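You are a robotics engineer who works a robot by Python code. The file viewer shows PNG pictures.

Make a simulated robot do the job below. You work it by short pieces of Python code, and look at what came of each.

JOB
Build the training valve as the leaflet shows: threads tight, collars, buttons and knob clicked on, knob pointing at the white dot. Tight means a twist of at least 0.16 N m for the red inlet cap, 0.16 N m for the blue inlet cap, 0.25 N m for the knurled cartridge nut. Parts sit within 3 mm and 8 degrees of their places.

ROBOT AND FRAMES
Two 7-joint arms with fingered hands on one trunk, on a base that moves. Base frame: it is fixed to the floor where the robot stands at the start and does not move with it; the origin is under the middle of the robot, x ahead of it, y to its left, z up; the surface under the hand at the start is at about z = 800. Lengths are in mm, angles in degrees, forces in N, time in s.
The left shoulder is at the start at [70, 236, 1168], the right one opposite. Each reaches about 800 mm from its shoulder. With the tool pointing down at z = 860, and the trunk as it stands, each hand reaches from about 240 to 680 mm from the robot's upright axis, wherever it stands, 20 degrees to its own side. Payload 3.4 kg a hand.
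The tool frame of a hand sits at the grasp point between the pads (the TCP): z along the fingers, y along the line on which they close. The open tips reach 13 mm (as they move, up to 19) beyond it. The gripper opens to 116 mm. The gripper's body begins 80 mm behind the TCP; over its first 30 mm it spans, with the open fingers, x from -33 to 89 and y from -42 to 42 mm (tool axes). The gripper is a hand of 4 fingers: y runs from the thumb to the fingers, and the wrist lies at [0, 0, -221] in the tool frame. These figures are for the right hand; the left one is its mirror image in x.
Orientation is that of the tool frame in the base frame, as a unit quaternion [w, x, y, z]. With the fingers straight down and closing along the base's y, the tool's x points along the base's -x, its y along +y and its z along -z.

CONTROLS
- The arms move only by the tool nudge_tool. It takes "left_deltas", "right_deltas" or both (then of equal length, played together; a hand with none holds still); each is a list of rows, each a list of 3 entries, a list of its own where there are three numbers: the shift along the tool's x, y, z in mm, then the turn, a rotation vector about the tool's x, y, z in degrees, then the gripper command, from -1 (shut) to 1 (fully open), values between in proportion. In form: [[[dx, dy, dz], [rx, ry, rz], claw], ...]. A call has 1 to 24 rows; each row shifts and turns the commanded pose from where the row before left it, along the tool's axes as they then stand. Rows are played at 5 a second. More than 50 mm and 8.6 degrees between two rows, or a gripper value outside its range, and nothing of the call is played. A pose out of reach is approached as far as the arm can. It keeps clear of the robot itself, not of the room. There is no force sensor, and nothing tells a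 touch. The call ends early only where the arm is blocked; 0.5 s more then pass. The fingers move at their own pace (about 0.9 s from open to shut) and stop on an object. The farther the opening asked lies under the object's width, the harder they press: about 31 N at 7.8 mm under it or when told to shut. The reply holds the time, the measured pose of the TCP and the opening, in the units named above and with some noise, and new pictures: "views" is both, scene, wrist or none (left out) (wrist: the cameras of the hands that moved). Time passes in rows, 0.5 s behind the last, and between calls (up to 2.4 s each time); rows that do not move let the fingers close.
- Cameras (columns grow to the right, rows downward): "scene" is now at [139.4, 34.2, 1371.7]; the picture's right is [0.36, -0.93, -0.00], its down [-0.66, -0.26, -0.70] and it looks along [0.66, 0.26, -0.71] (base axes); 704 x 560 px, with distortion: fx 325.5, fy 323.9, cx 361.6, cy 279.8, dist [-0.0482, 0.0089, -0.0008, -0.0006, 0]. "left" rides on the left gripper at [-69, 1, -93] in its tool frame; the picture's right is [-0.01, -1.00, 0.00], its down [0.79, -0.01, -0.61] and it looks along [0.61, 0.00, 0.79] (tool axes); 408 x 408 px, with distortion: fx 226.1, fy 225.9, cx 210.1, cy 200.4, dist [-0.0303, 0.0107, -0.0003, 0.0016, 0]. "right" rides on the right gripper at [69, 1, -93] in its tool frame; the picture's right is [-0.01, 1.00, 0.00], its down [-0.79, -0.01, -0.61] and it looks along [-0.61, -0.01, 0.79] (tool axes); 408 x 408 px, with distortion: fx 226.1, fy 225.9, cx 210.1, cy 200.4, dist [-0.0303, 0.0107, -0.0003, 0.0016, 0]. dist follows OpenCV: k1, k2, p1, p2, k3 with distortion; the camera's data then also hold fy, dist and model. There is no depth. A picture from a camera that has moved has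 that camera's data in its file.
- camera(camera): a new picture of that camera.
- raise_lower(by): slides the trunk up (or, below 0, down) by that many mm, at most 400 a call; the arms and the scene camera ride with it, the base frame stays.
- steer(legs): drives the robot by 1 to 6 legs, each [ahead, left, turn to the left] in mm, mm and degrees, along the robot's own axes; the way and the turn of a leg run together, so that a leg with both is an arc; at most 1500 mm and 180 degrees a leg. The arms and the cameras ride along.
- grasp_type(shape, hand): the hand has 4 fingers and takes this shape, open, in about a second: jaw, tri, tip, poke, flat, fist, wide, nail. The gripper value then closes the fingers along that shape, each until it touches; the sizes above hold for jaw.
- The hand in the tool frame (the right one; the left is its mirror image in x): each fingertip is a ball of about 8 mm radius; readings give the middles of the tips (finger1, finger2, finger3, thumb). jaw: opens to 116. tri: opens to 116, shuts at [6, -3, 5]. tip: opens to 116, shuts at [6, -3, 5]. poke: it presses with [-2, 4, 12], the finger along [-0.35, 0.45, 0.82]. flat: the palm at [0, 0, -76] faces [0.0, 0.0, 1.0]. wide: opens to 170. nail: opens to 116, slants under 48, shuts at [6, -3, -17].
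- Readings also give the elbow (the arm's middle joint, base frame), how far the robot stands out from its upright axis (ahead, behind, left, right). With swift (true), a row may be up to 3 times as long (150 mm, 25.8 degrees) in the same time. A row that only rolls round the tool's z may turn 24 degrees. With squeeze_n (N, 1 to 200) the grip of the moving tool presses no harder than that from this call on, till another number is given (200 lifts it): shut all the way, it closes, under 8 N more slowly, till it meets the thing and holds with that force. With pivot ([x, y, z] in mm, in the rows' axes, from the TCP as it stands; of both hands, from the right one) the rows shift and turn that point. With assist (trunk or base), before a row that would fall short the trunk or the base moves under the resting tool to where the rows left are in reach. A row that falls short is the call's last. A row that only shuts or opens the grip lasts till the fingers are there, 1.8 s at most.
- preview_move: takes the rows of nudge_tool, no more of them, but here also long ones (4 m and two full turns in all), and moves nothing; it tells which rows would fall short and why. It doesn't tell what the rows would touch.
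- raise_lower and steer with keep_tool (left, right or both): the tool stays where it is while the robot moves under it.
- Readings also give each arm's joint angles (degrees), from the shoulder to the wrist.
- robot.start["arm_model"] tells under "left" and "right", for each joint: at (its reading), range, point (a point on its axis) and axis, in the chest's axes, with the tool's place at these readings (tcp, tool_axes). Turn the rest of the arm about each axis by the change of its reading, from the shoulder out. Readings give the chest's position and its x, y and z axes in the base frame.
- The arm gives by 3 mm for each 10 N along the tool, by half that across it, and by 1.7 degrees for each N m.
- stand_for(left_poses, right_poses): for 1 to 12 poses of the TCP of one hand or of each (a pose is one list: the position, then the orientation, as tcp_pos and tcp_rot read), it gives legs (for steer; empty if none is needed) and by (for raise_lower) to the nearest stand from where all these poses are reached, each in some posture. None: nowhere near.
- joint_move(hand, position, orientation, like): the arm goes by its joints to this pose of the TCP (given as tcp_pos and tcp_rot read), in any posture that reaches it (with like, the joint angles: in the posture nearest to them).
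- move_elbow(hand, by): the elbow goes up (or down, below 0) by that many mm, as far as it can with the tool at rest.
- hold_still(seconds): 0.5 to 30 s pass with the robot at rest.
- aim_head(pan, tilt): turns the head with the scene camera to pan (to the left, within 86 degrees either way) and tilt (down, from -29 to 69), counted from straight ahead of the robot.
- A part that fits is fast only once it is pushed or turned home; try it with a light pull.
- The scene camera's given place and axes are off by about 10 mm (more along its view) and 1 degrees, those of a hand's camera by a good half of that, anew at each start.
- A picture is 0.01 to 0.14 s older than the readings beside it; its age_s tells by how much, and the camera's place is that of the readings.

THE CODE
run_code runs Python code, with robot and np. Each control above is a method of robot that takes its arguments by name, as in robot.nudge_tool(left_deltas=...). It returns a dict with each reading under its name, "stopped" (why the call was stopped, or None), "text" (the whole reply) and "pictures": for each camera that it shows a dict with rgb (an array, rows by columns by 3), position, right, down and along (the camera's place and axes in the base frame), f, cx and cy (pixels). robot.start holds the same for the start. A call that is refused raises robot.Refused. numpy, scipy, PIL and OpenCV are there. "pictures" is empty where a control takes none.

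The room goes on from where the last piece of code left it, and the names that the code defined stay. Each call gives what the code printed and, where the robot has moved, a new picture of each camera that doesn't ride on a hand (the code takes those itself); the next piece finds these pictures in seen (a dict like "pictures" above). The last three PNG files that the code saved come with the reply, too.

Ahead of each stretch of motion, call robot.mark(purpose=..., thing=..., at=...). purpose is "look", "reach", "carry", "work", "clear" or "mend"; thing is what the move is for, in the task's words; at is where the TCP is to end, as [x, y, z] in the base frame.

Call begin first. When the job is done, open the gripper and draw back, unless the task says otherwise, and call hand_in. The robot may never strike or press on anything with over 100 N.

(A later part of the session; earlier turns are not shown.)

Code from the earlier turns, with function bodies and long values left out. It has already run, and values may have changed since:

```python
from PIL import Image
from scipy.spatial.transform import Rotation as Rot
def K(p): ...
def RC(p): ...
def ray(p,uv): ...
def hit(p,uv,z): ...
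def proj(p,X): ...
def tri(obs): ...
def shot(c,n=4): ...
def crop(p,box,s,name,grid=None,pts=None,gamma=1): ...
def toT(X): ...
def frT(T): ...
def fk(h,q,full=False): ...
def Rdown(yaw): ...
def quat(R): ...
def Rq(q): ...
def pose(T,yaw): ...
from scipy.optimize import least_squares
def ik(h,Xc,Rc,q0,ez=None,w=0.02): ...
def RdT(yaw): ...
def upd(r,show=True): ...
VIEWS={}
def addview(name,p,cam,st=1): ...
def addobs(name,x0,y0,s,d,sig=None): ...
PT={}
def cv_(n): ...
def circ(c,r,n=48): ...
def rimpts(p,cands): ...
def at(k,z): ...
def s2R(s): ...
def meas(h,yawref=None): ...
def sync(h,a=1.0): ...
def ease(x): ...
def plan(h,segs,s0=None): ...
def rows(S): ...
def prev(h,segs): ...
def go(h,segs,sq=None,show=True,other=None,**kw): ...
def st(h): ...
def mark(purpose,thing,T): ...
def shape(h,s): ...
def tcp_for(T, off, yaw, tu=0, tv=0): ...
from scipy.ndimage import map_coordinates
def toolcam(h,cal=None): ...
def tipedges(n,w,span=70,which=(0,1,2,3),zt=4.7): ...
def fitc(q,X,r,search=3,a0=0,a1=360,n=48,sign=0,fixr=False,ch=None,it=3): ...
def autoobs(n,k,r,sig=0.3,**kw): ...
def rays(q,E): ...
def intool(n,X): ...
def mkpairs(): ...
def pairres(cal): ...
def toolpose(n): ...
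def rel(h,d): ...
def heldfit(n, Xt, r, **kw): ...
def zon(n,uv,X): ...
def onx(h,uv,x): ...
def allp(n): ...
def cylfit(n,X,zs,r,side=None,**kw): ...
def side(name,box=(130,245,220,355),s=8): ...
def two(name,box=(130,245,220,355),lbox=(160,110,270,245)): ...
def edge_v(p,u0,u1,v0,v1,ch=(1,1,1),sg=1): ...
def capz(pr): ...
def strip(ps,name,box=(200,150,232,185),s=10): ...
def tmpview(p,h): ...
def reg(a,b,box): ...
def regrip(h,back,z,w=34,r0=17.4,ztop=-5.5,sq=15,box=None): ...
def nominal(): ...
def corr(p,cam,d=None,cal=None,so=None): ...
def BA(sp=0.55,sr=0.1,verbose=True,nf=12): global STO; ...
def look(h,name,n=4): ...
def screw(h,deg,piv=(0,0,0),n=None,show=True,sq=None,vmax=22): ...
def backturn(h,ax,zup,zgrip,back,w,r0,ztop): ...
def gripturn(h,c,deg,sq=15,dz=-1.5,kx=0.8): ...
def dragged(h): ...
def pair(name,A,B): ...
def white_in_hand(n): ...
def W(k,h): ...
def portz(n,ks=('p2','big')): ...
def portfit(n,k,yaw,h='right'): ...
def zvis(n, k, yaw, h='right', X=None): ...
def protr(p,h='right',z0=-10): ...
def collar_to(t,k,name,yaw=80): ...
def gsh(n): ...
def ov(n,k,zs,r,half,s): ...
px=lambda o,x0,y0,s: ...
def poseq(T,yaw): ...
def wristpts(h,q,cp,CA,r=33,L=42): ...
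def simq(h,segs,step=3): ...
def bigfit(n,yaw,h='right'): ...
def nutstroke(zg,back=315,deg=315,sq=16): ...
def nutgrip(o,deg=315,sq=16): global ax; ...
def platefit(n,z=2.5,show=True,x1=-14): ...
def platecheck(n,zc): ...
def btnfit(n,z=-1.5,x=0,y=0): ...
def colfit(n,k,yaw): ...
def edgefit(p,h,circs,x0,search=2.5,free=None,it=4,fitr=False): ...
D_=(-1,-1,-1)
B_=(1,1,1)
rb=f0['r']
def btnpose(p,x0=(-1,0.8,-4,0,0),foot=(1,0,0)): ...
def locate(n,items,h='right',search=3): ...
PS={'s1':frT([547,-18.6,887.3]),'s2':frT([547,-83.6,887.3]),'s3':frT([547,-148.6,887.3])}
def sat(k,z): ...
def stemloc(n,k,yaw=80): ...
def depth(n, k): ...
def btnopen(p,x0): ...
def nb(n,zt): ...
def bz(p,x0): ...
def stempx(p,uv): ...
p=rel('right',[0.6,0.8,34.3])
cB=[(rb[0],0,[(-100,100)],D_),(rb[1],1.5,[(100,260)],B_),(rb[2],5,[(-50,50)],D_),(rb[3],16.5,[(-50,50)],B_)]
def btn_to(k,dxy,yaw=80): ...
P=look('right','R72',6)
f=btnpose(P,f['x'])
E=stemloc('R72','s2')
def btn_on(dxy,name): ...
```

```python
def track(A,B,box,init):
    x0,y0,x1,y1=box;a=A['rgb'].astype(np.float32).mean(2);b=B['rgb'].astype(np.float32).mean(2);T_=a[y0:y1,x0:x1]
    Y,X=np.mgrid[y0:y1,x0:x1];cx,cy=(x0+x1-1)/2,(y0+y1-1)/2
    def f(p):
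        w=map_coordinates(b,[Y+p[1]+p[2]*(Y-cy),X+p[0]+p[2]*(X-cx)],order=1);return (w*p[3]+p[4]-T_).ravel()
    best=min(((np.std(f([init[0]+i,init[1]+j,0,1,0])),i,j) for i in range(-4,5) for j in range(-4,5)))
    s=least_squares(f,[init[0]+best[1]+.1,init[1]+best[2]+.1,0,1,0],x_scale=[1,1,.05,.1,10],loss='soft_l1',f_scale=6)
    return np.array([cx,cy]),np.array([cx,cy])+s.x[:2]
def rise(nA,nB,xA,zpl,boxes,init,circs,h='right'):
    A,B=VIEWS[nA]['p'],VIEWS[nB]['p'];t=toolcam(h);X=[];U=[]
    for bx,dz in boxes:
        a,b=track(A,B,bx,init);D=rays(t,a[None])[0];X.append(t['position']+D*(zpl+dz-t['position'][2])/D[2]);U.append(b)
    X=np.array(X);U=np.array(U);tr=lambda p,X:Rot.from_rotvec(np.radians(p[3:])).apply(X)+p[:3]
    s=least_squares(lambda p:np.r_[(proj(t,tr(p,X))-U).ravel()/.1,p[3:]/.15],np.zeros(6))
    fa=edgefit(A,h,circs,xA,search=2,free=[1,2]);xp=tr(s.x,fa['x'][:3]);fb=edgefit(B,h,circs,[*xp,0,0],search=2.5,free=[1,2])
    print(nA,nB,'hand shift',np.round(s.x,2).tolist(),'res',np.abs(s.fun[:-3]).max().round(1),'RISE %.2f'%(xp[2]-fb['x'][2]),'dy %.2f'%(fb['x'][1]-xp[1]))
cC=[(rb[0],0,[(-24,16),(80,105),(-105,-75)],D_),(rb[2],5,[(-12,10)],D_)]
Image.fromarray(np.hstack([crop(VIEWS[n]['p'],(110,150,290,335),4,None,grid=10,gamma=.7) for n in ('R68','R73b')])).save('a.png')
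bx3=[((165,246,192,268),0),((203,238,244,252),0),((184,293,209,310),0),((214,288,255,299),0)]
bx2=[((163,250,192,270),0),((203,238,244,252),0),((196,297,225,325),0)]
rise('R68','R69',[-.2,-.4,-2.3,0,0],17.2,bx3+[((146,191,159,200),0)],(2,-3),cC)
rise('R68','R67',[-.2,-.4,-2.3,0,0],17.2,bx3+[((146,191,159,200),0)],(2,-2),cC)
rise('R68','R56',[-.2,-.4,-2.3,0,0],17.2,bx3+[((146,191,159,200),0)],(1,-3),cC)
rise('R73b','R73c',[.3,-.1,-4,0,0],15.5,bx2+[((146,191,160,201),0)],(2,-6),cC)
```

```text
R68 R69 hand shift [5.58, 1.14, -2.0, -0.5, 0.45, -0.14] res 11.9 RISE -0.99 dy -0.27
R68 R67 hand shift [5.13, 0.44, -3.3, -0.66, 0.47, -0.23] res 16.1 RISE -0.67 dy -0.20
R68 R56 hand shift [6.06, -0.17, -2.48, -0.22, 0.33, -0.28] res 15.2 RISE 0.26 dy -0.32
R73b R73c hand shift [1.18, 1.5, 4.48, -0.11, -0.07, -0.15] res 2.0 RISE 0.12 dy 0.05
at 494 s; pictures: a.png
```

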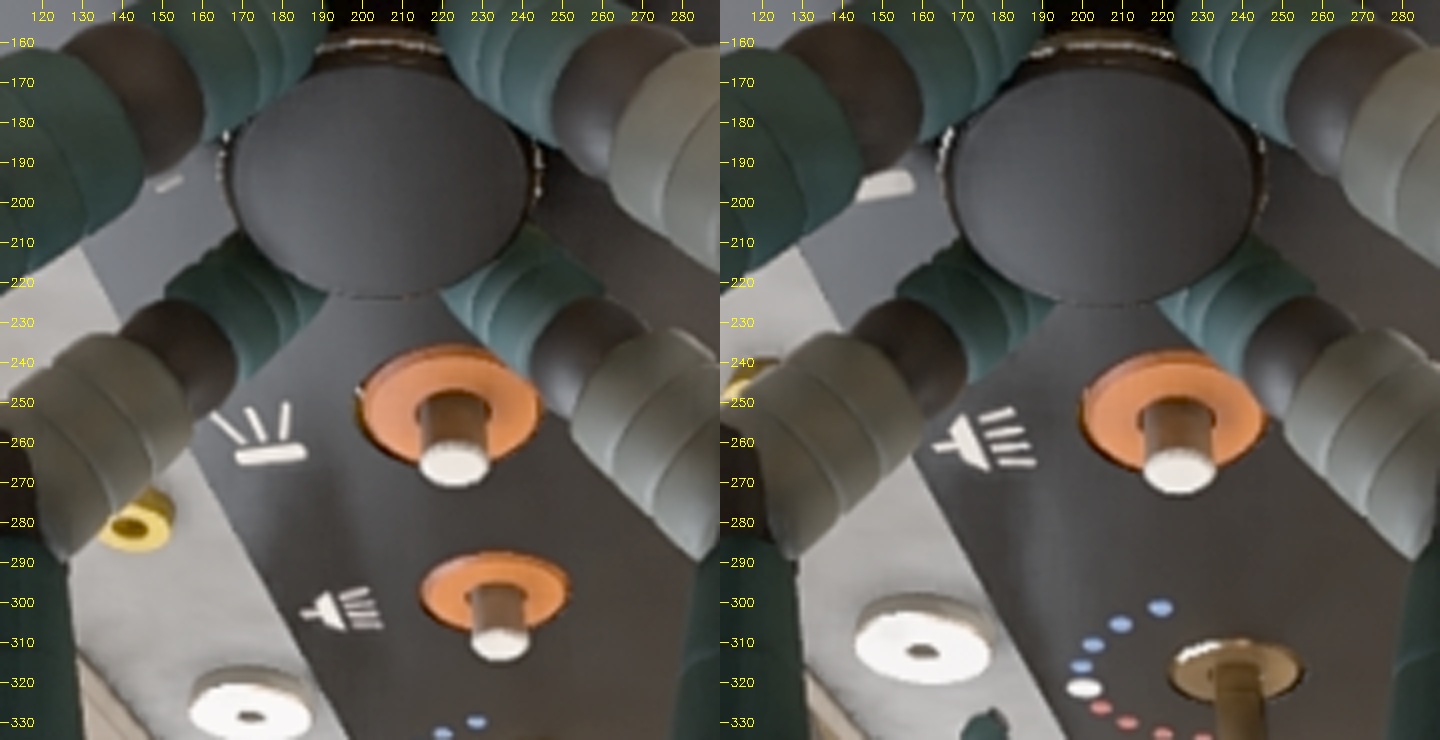

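```python
bx3b=[((166,248,190,268),0),((203,244,240,256),0),((184,293,209,310),0),((214,288,255,299),0),((212,259,234,274),-11)]
for n,i in (('R69',(2,-3)),('R67',(2,-2)),('R56',(1,-3))): rise('R68',n,[-.2,-.4,-2.3,0,0],17.2,bx3b,i,cC)
rise('R73b','R73c',[.3,-.1,-4,0,0],15.5,[((163,250,192,270),0),((203,246,240,257),0),((196,297,225,325),0),((213,261,235,276),-11)],(2,-6),cC)
```

```text
R68 R69 hand shift [0.63, 1.49, 2.24, 0.02, -0.03, -0.07] res 1.4 RISE -0.13 dy -0.05
R68 R67 hand shift [0.48, 1.45, 1.21, 0.09, -0.2, 0.12] res 2.0 RISE 0.92 dy -0.52
R68 R56 hand shift [1.18, 0.42, 2.01, 0.33, -0.27, -0.07] res 2.7 RISE 1.28 dy -0.14
R73b R73c hand shift [0.58, 1.56, 5.24, -0.08, -0.22, -0.1] res 0.9 RISE -0.15 dy -0.16
at 494 s; pictures: none, as the robot has not moved
```

```python
b1=W('btn1','right');print(b1)
mark('reach','black button',[b1[0],b1[1],850])
go('right',[dict(z=920,n=4),dict(u=b1[0]-1.5,v=b1[1],w=38,n=9,ov=1),dict(z=852,n=7,ov=4)])
P=look('right','R74',5)
X=intool('R74',at('btn1',816.4));f=btnopen(P,[*X,0,0]);print(X)
f=edgefit(P,'right',cB,f['x']*[1,1,1,0,0],search=3,free=[0,1,2]);print(f['x'],f['sd'],f['res'])
crop(P,(0,0,408,408),2,'a.png',grid=20,gamma=.7,pts=f['M'])
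```

```text
[ 707.2 -119.3  815.9]
right t=497.1 at [707.14, -118.37, 854.6, 79.93, 0.16, -0.04] err [1.47, 0.96, 2.6, -0.07, 0.16, -0.04] w 36.8 q [52.8, 13.5, -87.9, 71.7, -123.1, 72.8, 72.3] el [550.0, -362.0, 1179.0] chest z 1344.3
   tips [[18.5, 27.4, 5.2], [-19.3, 26.7, 5.5], [-18.9, -26.9, 4.9], [18.6, -27.8, 5.8]]
pose [1.07, 0.28, 37.79, 0.3, -0.27] sd [0.13, 0.05, 0.31, 0.46, 0.44] res 0.18
[ 2.5  0.6 38.9]
[ 1.   0.3 37.8  0.  -0. ] [0.1 0.  0.2] 0.1931218469736478
at 497 s; pictures: scene, a.png
```

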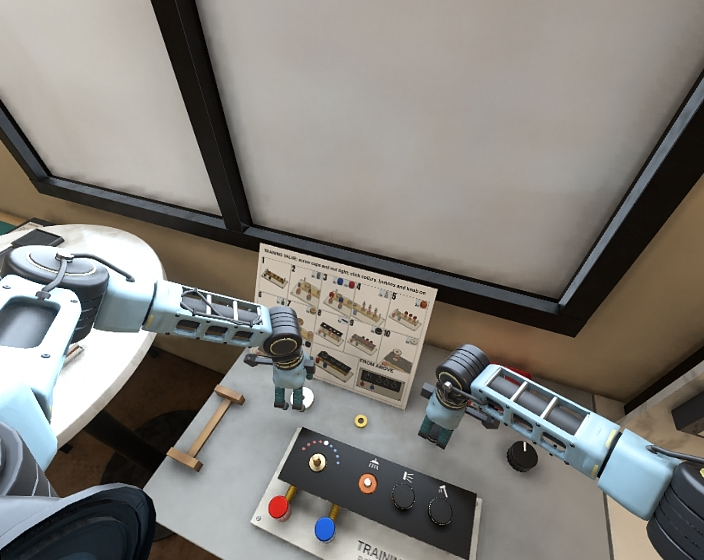

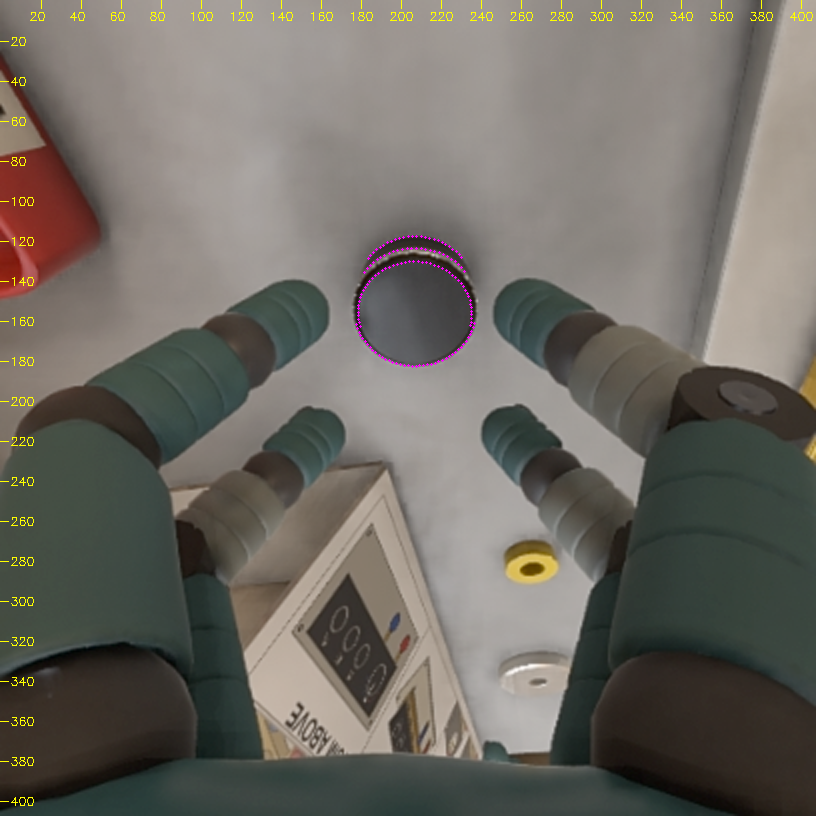

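```python
p=rel('right',[0.6,0.3,36.8]);mark('reach','black button',p)
go('right',[dict(p=p,w=36,n=6)])
P=look('right','R75',5)
f=edgefit(P,'right',cB,[0,0,0.7,0,0],search=4,free=[0,1,2],it=5);print(f['x'],f['sd'],f['res'])
assert np.abs(f['x'][:2]).max()<2 and -0.8<f['x'][2]<2.2
f=btn_to('s1',(f['x'][0]*.9,f['x'][1]*.8))
P=look('right','R76',6);f=btnpose(P,f['x']);E=stemloc('R76','s1')
crop(P,(150,115,290,330),5,'a.png',grid=10,gamma=.6,pts=np.r_[E,f['M']])
```

```text
right t=498.6 at [705.12, -119.94, 816.0, 79.93, 0.16, -0.04] err [-0.14, -0.08, 0.8, -0.07, 0.16, -0.04] w 35.1 q [49.9, 10.6, -89.1, 63.9, -124.2, 67.7, 69.5] el [543.0, -345.0, 1167.0] chest z 1344.3
   tips [[19.5, 25.4, 4.6], [-19.0, 25.9, 5.1], [-19.3, -26.1, 5.4], [19.0, -25.7, 4.5]]
[-1.5 -1.2  0.2  0.   0. ] [0.1 0.  0.1] 0.19977471371854366
pose [0.11, -0.28, -0.6, -0.11, 0.09] sd [0.19, 0.09, 0.28, 0.6, 0.33] res 0.21 foot [ 0.1 -0.3 15.9]
right t=504.6 at [546.3, -17.27, 913.6, 79.93, 0.16, -0.04] err [0.52, 1.15, 1.6, -0.07, 0.16, -0.04] w 17.4 q [50.6, 5.5, -94.7, 97.5, -130.2, 87.4, 104.2] el [543.0, -322.0, 1167.0] chest z 1342.8
   tips [[18.5, 16.5, 3.4], [-19.0, 15.4, 3.9], [-19.3, -16.4, 3.6], [19.1, -13.9, 4.2]]
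pose [0.15, -0.47, -0.54, -1.26, -0.32] sd [0.12, 0.07, 0.19, 0.55, 0.28] res 0.19 foot [ 0.1 -0.1 16. ]
collar [ 0.1  0.4 27.2] 0.17
model [ 2.  -0.9 27.2]
at 505 s; pictures: scene, a.png
```

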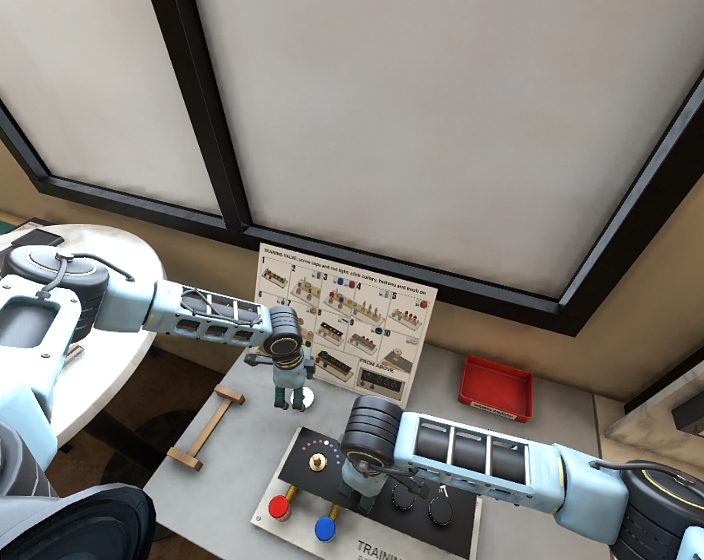

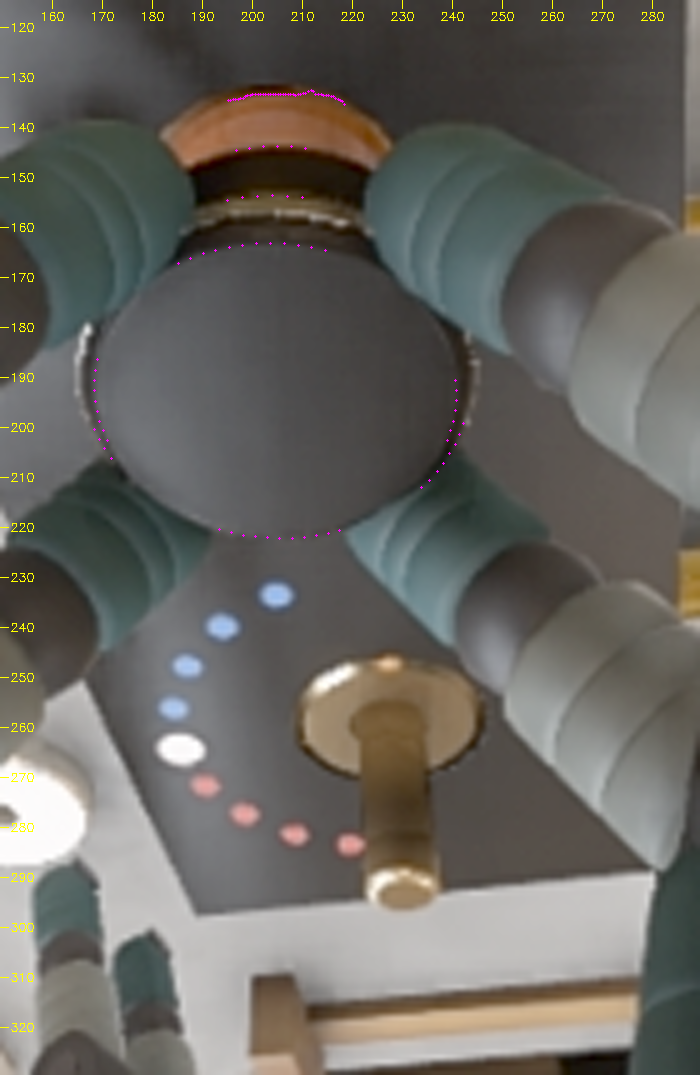

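```python
ts=[]
for n,k in (('R61','s3'),('R72','s2'),('R76','s1')):
    a=fitc(n,sat(k,875),16.5,search=3,a0=260-52,a1=260+52,fixr=True,ch=(-1,0,1));t=intool(n,[*a['c'][:2],887.3]);print(n,t,round(a['res'],2));ts.append(t)
d=(ts[2][:2]-f['foot'][:2])-(ts[0][:2]-np.array([-0.4,0.4]));print(d);assert np.abs(d).max()<2
ff=btn_on(d,'R77')
```

```text
R61 [-0.1  0.5 24.8] 0.1
R72 [-1.2 -0.3 27.1] 0.06
R76 [ 0.4 -0.6 27.2] 0.16
[ 0.1 -0.6]
right t=506.5 at [547.77, -17.63, 898.4, 79.93, 0.16, -0.04] err [1.38, 0.99, 2.4, -0.07, 0.16, -0.04] w 17.4 q [49.6, 5.3, -95.7, 95.1, -131.3, 85.3, 103.3] el [540.0, -322.0, 1159.0] chest z 1342.8
   tips [[18.5, 16.5, 3.4], [-19.0, 15.4, 3.9], [-19.3, -16.4, 3.6], [19.1, -13.9, 4.2]]
pose [0.22, -0.44, -0.6, -1.19, -0.23] sd [0.11, 0.08, 0.18, 0.62, 0.27] res 0.19 foot [ 0.2 -0.1 15.9]
top 899.0048517878621
right t=507.8 at [547.71, -17.5, 894.6, 79.93, 0.41, -0.03] err [1.32, 1.12, 11.1, -0.07, 0.41, -0.03] w 18.4 q [49.2, 5.1, -96.0, 93.9, -131.6, 84.4, 102.8] el [539.0, -323.0, 1161.0] chest z 1343.4
   tips [[18.5, 16.5, 3.4], [-19.1, 14.3, 3.3], [-19.0, -14.8, 3.2], [19.1, -13.9, 4.2]]
pose [0.29, -0.27, -2.17, 0.08, 0.91] sd [0.12, 0.08, 0.19, 0.8, 0.33] res 0.22 foot [ 0.5 -0.3 14.3]
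top 896.7748462740796
right t=509.9 at [547.8, -16.46, 897.2, 79.93, 0.26, 0.01] err [1.4, 2.16, 1.7, -0.07, 0.26, 0.01] w 35.9 q [49.5, 5.1, -95.7, 94.7, -131.4, 85.2, 103.2] el [541.0, -319.0, 1161.0] chest z 1344.4
   tips [[19.1, 25.1, 4.0], [-18.4, 25.9, 4.0], [-19.4, -26.2, 5.1], [18.6, -25.6, 4.8]]
pose [1.18, 0.29, 1.03, -2.0, 0.51] sd [0.15, 0.05, 0.25, 0.42, 0.35] res 0.30
pose [1.2, 0.3, 1.01, -1.95, 0.54] sd [0.16, 0.05, 0.26, 0.42, 0.38] res 0.29
top 896.1901648542027
at 510 s; pictures: scene, a.png
```

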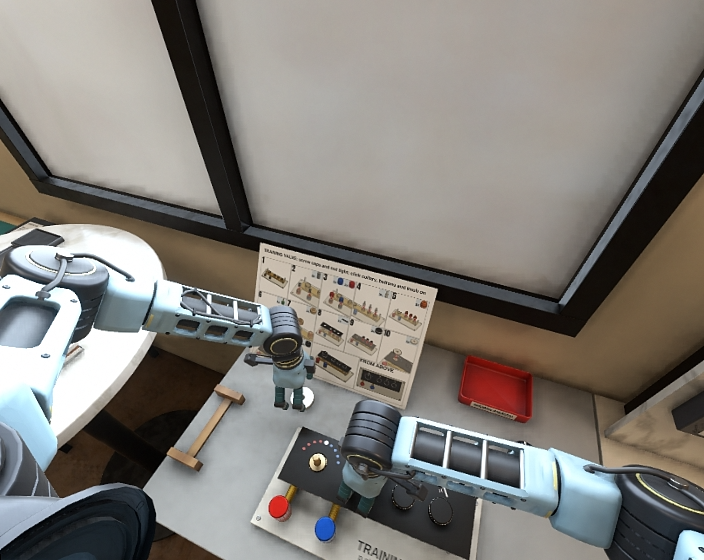

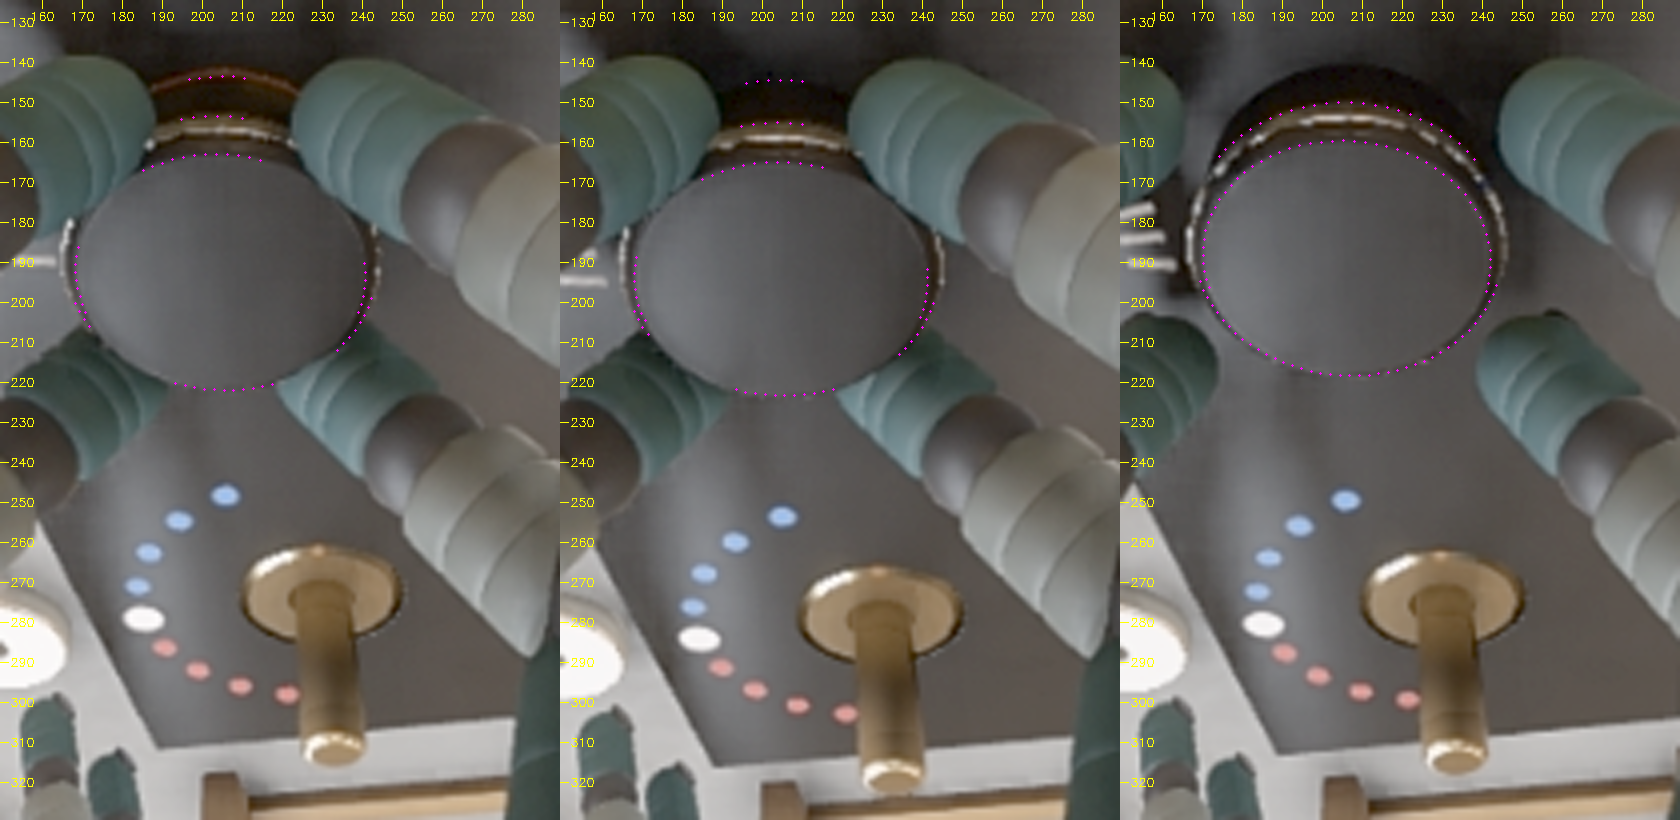

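```python
rise('R77b','R77c',[.3,-.2,-2.2,0,0],17.2,[((199,248,212,260),0),((178,254,200,290),0),((186,286,215,306),0),((151,191,164,199),0),((208,264,252,280),0)],(1,-4),cC)
PL=look('left','L56',8)
for z in (807,809,811):
    o=fitc('L56',at('disc',z),26,search=5,a0=-75-100,a1=-75+100,sign=-1);h=fitc('L56',o['c'],6.7,search=4,sign=1);print(z,'outer',o['T'],round(o['r'],2),round(o['res'],2),'hole',h['T'],round(h['r'],2),intool('L56',h['c']))
b=fitc('L56',[*h['c'][:2],800.8],26,search=3,a0=105-55,a1=105+55,fixr=False);print('foot',b['T'],b['r'])
a=crop(PL,(175,110,270,205),9,None,grid=10,gamma=1.3,pts=np.r_[o['E'],h['E'],b['E']])
Image.fromarray(a).save('a.png')
crop(VIEWS['R74']['p'],(235,260,295,355),10,'b.png',grid=10)
```

```text
R77b R77c hand shift [1.07, 0.72, 2.84, 0.03, 0.01, -0.03] res 1.6 RISE -0.01 dy -0.14
807 outer [677.1 189.  807. ] 26.99 0.07 hole [676.9 189.2 807. ] 6.77 [ 4.5 -5.  51.8]
809 outer [676.7 190.  809. ] 26.61 0.07 hole [676.5 190.2 809. ] 6.67 [ 3.5 -4.8 49.8]
811 outer [676.3 191.  811. ] 26.23 0.07 hole [676.1 191.2 811. ] 6.58 [ 2.4 -4.7 47.8]
foot [677.9 186.8 800.8] 29.508751078625146
at 510 s; pictures: a.png, b.png
```

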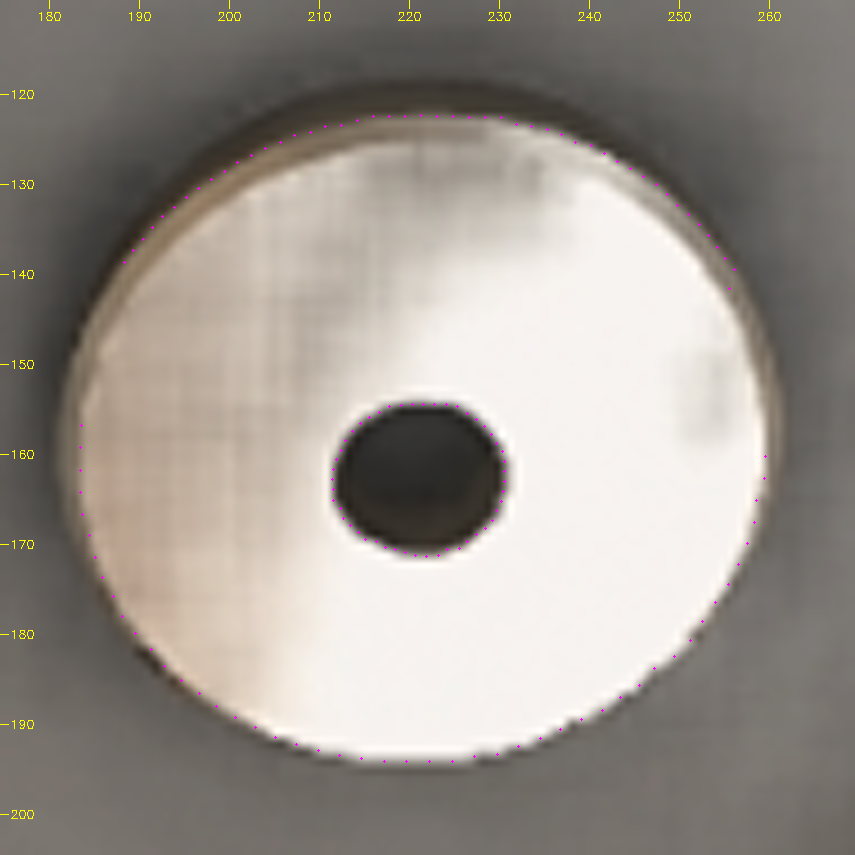

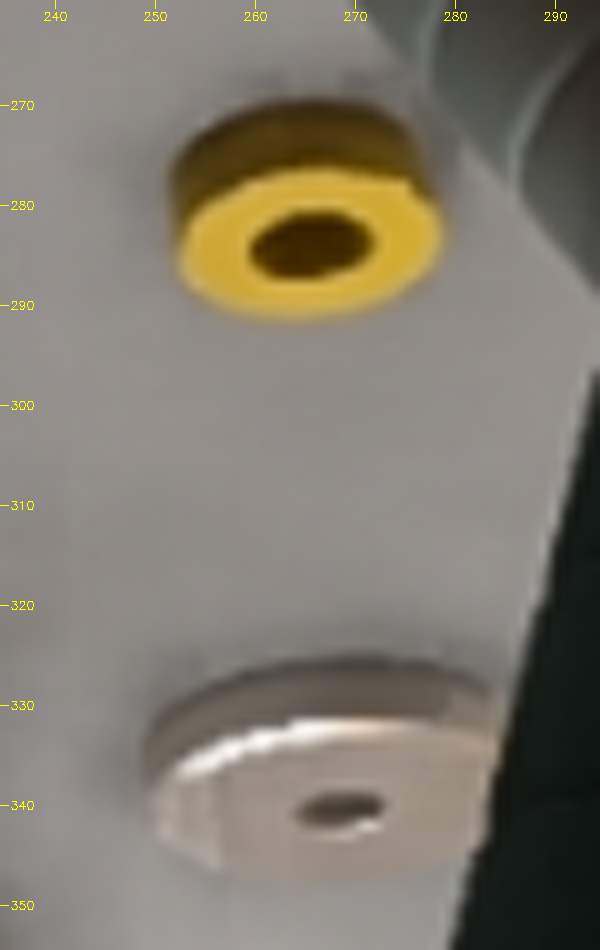

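```python
for a,b in (((281,187.5),(253,213)),((455,222.5),(445,259))):
    X=tri([(cv_('S5'),np.array(a,float)),(cv_('S6'),np.array(b,float))]);print(toT(X[0]),np.round(X[1],1).tolist())
q=cv_('L56');print([toT(hit(q,np.array(x,float),800.8)) for x in ((395,3),(212,321))])
kn=toT(PT['kline'])-[11.6,0,0]
p=rel('left',[3.0,-4.75,42]);print(p)
segL=[dict(n=6),dict(u=p[0],v=p[1],yaw=-266,w=55,n=4),dict(z=p[2],n=7,ov=3)]
segR=[dict(z=922,n=4),dict(u=kn[0]-4,v=kn[1],yaw=45,w=62,n=14,ov=1),dict(z=874,n=6,ov=4)]
prev('right',segR)
```

```text
[ 883.6  373.3 1067.1] [[-0.0, -0.0], [0.0, 0.0]]
[ 856.7  -44.8 1088. ] [[0.3, 0.1], [-0.3, -0.1]]
[array([735.8, 297. , 800.8]), array([740.6, -53.2, 800.8])]
[676.1 188.6 816. ]
19 rows; max 36.3 3.9
every row is in reach
right fingertips at the last pose, as now bent (base frame): [[739.0, -29.0, 872.0], [755.0, 6.0, 872.0], [802.0, -15.0, 871.0], [787.0, -50.0, 871.0]]
at 510 s; pictures: scene
```

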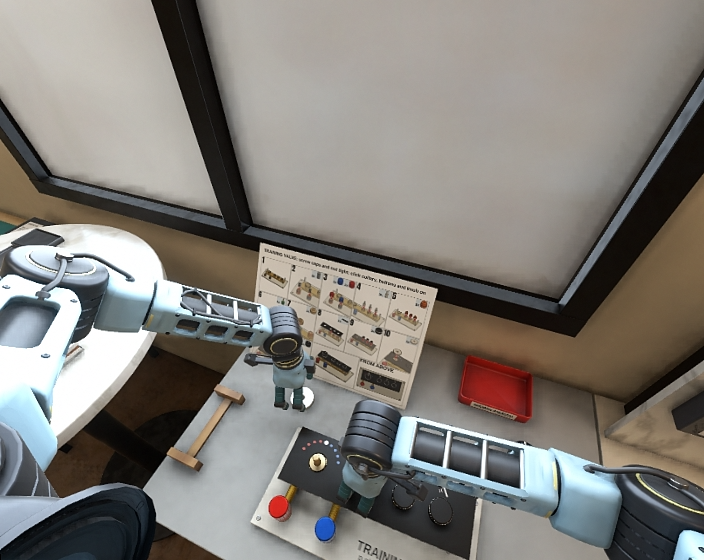

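```python
mark('reach','white disc',p)
go('left',segL,other=segR)
PL=look('left','L57',6);PR=look('right','R78',6)
cD=[(6.6,0,[(0,356)],None),(26.3,0,[(-100,100)],D_),(28,10,[(130,230)],B_)]
f=edgefit(PL,'left',cD[:2],[0,0,6,0,0],search=4,free=[0,1,2],it=5);print(f['x'],f['sd'],f['res'])
crop(PL,(120,110,320,270),5,'a.png',grid=10,pts=f['M']);crop(PR,(0,0,408,408),2,'b.png',grid=20,gamma=.7)
```

```text
left t=514.1 at [675.13, 189.52, 817.4, -266.03, 0.09, 0.07] err [-0.98, 0.91, 1.4, -0.03, 0.09, 0.07] w 54.4 q [68.1, 48.5, -118.3, 87.5, 72.3, -46.0, -125.7] el [518.0, 336.0, 1256.0] chest z 1344.4
   tips [[-19.0, 34.6, 4.7], [19.5, 34.3, 4.9], [19.0, -34.7, 5.2], [-19.5, -34.8, 4.6]]
right t=514.1 at [710.17, -301.22, 874.6, 45.14, 0.25, -0.06] err [1.78, 0.19, 0.6, 0.14, 0.25, -0.06] w 60.7 q [49.2, 44.5, -79.9, 90.2, -119.4, 71.2, 92.6] el [498.0, -499.0, 1207.0] chest z 1344.4
   tips [[18.6, 38.2, 4.2], [-18.9, 37.6, 3.6], [-19.0, -39.2, 4.9], [18.4, -38.8, 5.1]]
[-1.5 -0.5  6.   0.   0. ] [0.1 0.  0.2] 0.11121319723713116
at 514 s; pictures: scene, a.png, b.png
```

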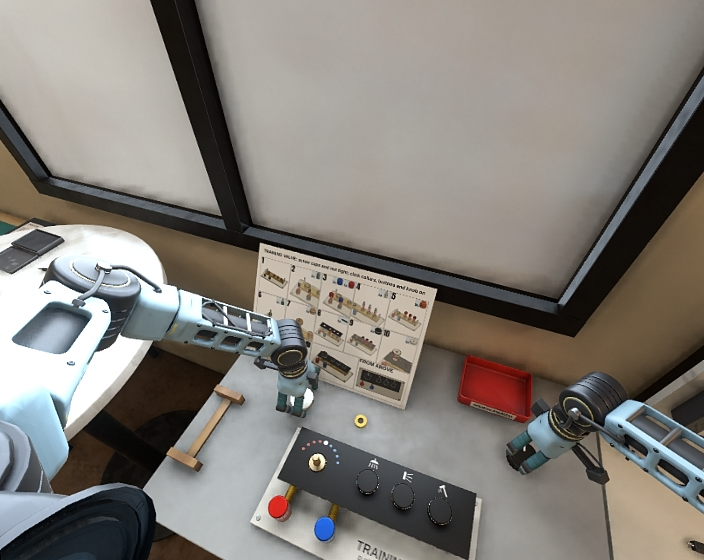

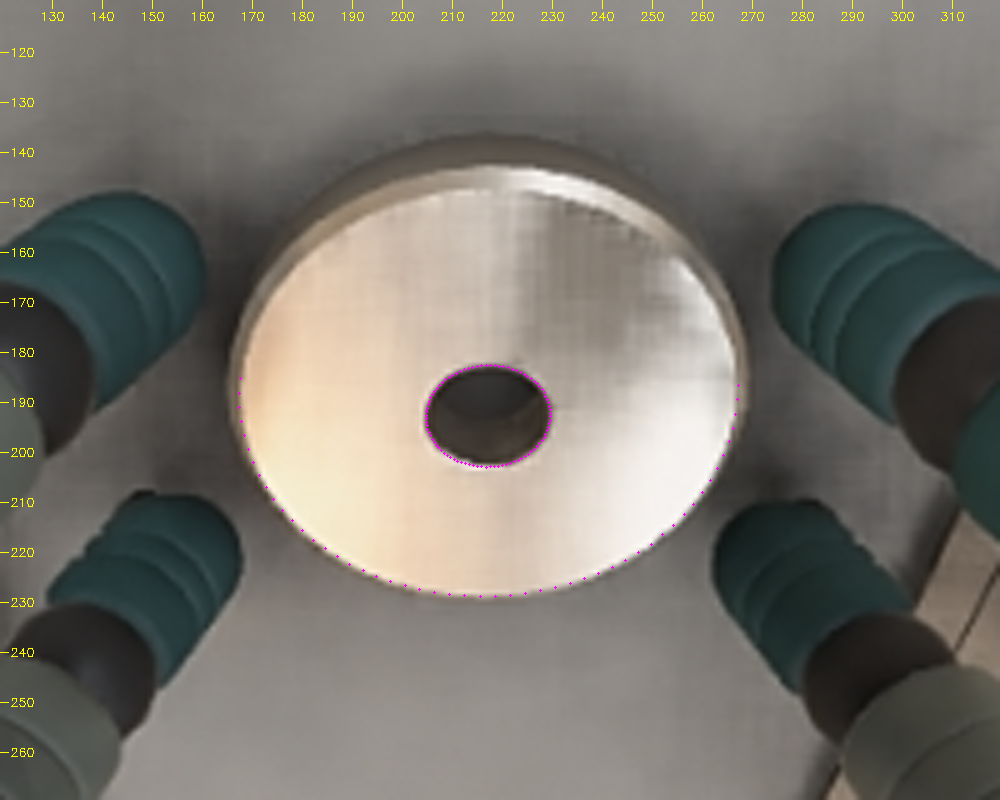

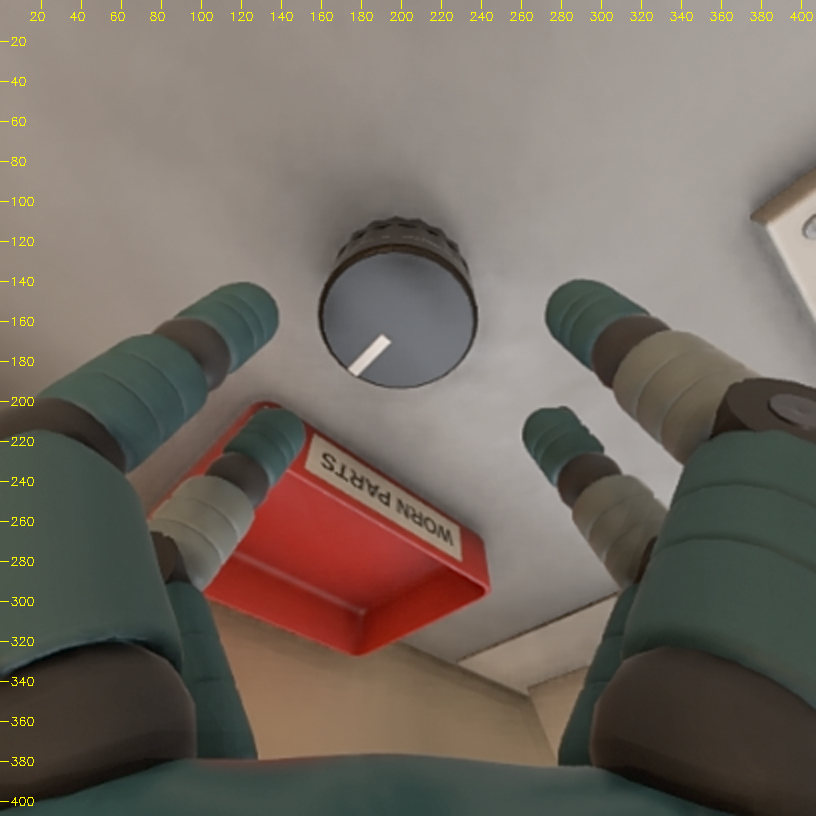

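```python
t=toolcam('left');x=f['x']
print('side silhouette radius',[np.round(t['position']+rays(t,np.array([[u_,186.]]))[0]*(8+93)/rays(t,np.array([[u_,186.]]))[0][2],1).tolist() for u_ in (165.3,269.2)])
for nm,v in (('top face',147.3),('chamfer low',142.6),('foot',136.2)):
    D=rays(t,np.array([[217.5,v]]))[0]
    print(nm,[(r,round((t['position']+D*(x[0]-r-t['position'][0])/D[0])[2],1)) for r in (26.3,27.5,28)])
print('table by reading',intool('L57',frT([676,190,800.8])))
```

```text
side silhouette radius [[-3.7, 27.2, 8.9], [-4.6, -28.4, 8.9]]
top face [(26.3, np.float64(5.2)), (27.5, np.float64(2.5)), (28, np.float64(1.4))]
chamfer low [(26.3, np.float64(10.7)), (27.5, np.float64(7.8)), (28, np.float64(6.6))]
foot [(26.3, np.float64(18.9)), (27.5, np.float64(15.8)), (28, np.float64(14.5))]
table by reading [-0.4 -1.7 16.3]
at 514 s; pictures: none, as the robot has not moved
```

```python
p=rel('left',[-1.3,-0.5,3.3])
go('left',[dict(p=p,n=2),dict(w=0,n=1),dict(n=2)],sq=12)
PL=look('left','L58',4);f=edgefit(PL,'left',cD[:2],[0,0,2.5,0,0],search=4,it=5);print(np.round(f['x'],2),f['sd'],f['res'])
mark('carry','white disc',[p[0],p[1],840])
go('left',[dict(dz=24,n=4)])
PL2=look('left','L59',4);f=edgefit(PL2,'left',cD[:2],f['x'],search=4,it=5);print(np.round(f['x'],2),f['sd'],f['res'])
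Image.fromarray(np.hstack([crop(p_,(140,120,300,260),4,None,grid=10,pts=f['M']) for p_ in (PL,PL2)])).save('a.png')
```

```text
left t=515.9 at [674.69, 190.33, 813.6, -266.03, 0.09, 0.07] err [-1.82, 0.4, 0.9, -0.03, 0.09, 0.07] w 37.6 q [67.7, 48.2, -118.2, 86.7, 72.4, -45.6, -126.1] el [518.0, 336.0, 1252.0] chest z 1344.4
   tips [[-19.3, 26.0, 4.5], [19.1, 26.1, 4.0], [19.4, -25.5, 4.4], [-19.2, -25.2, 4.2]]
[-2.6  0.2  0.2  0.1 -1.8] [0.2 0.  0.3 0.3 0.3] 0.2034550614799999
left t=517.1 at [676.3, 191.42, 837.8, -266.03, 0.07, -0.09] err [-0.21, 1.49, 1.1, -0.03, 0.07, -0.09] w 32.5 q [70.5, 51.3, -117.6, 91.7, 72.0, -48.6, -125.4] el [511.0, 345.0, 1265.0] chest z 1344.4
   tips [[-18.8, 21.0, 3.0], [19.2, 21.6, 2.8], [18.9, -22.4, 4.8], [-18.7, -20.9, 3.5]]
[ -3.2   1.8  -2.2  -2.9 -15.1] [0.2 0.1 0.2 0.3 0.3] 0.49816638710747546
at 517 s; pictures: scene, a.png
```

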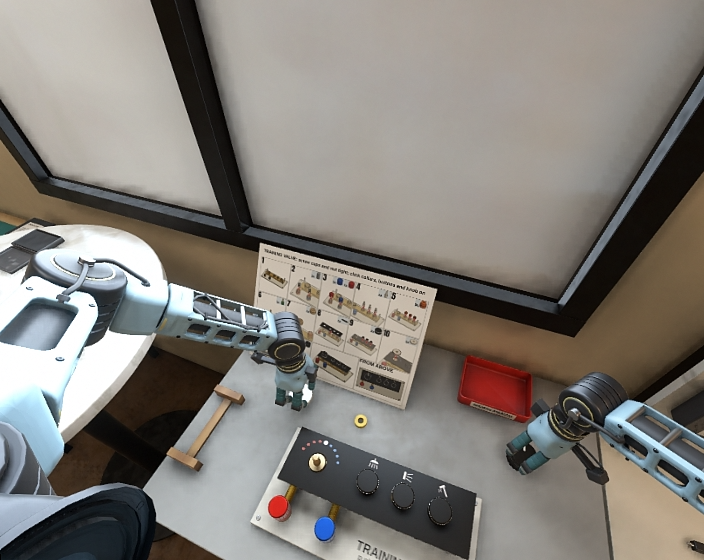

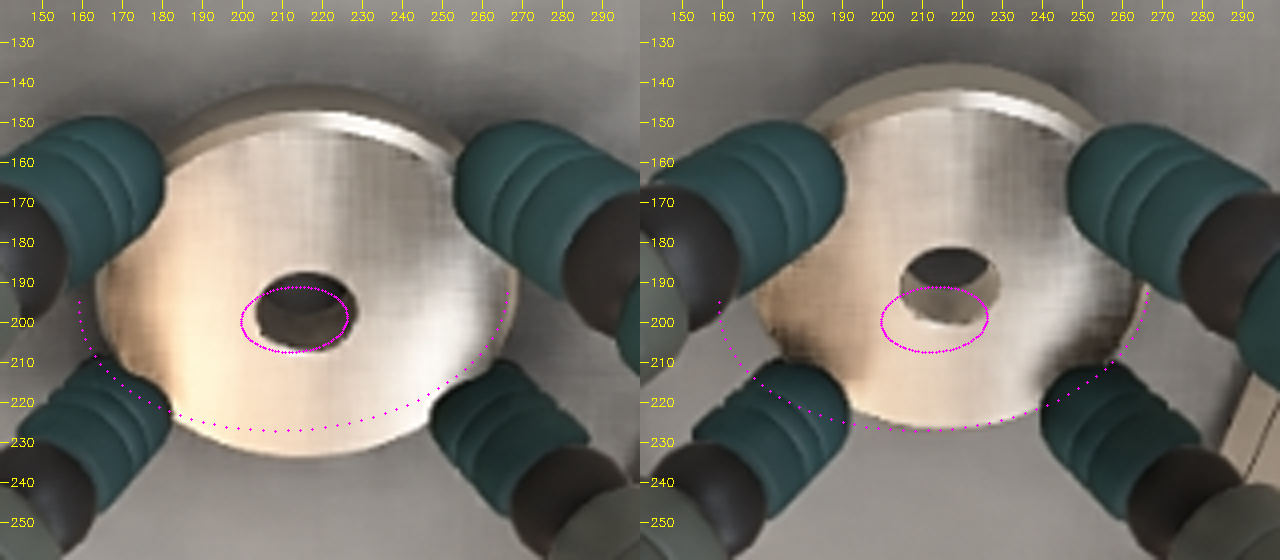

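```python
PL=shot('left',1)
mark('mend','white disc',[p[0],p[1],820])
go('left',[dict(dz=-17.5,n=3),dict(w=55,n=1)])
PL2=look('left','L60',5);f=edgefit(PL2,'left',cD[:2],[-1,0,9,0,0],search=6,free=[0,1,2],it=6);print(np.round(f['x'],2),f['sd'],f['res'])
Image.fromarray(np.hstack([crop(p_,(140,110,300,260),4,None,grid=10,pts=f['M']) for p_ in (PL,PL2)])).save('a.png')
```

```text
left t=518.6 at [675.58, 190.95, 819.9, -266.03, 0.09, 0.07] err [-0.94, 1.02, 0.7, -0.03, 0.09, 0.07] w 55.1 q [68.0, 49.0, -117.5, 87.9, 72.2, -46.6, -126.0] el [517.0, 334.0, 1257.0] chest z 1344.4
   tips [[-18.9, 34.8, 5.0], [19.5, 35.1, 4.6], [18.5, -35.5, 4.2], [-19.2, -35.6, 5.0]]
[-1.5 -0.7  8.6  0.   0. ] [0.1 0.  0.1] 0.10822002736290041
at 519 s; pictures: scene, a.png
```

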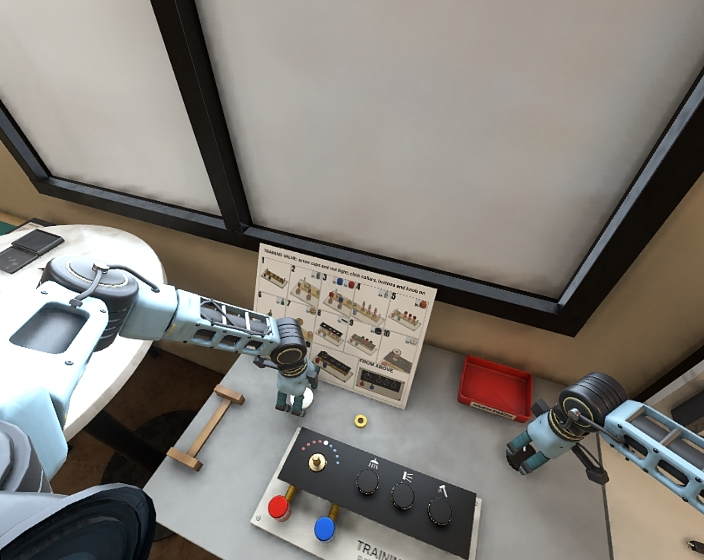

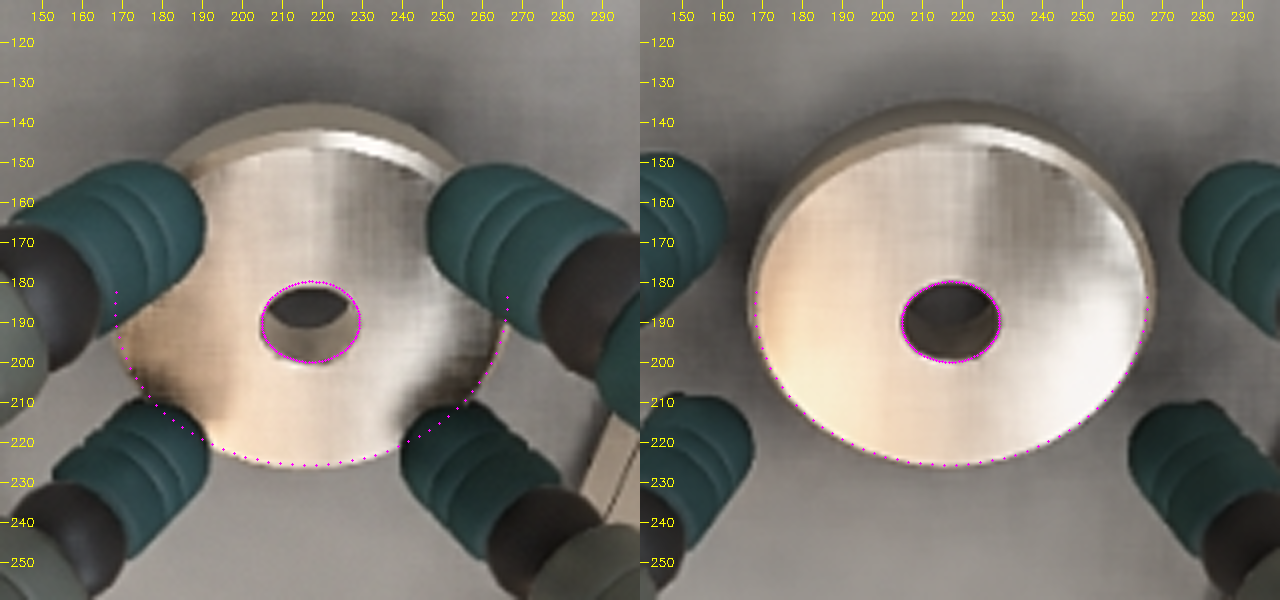

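```python
mark('mend','white disc',[672,190,862])
go('left',[dict(du=-6,z=866,n=4)],show=False)
shape('left','nail')
go('left',[dict(w=50,n=1),dict(du=6,z=840,n=4)])
PL=look('left','L61',5)
crop(PL,(60,80,380,300),4,'a.png',grid=10)
```

```text
left t=520.8 at [671.05, 190.36, 866.9, -266.03, 0.09, 0.07] err [0.54, 0.42, 0.9, -0.03, 0.09, 0.07] w 114.5 q [75.0, 55.1, -118.6, 98.5, 71.9, -51.7, -123.8] el [504.0, 356.0, 1287.0] chest z 1344.3
   tips [[-19.1, 64.8, 5.7], [19.4, 65.4, 4.5], [19.0, -65.0, 5.1], [-18.7, -64.6, 5.1]]
left t=523.6 at [676.31, 190.34, 841.3, -266.03, 0.02, 0.16] err [-0.21, 0.41, 1.3, -0.03, 0.02, 0.16] w 49.9 q [71.5, 51.5, -118.3, 92.3, 72.6, -48.7, -125.4] el [511.0, 344.0, 1269.0] chest z 1344.3
   tips [[-19.0, 30.4, -12.3], [18.9, 30.3, -12.0], [18.9, -28.8, -12.1], [-19.0, -29.7, -11.8]]
at 524 s; pictures: scene, a.png
```

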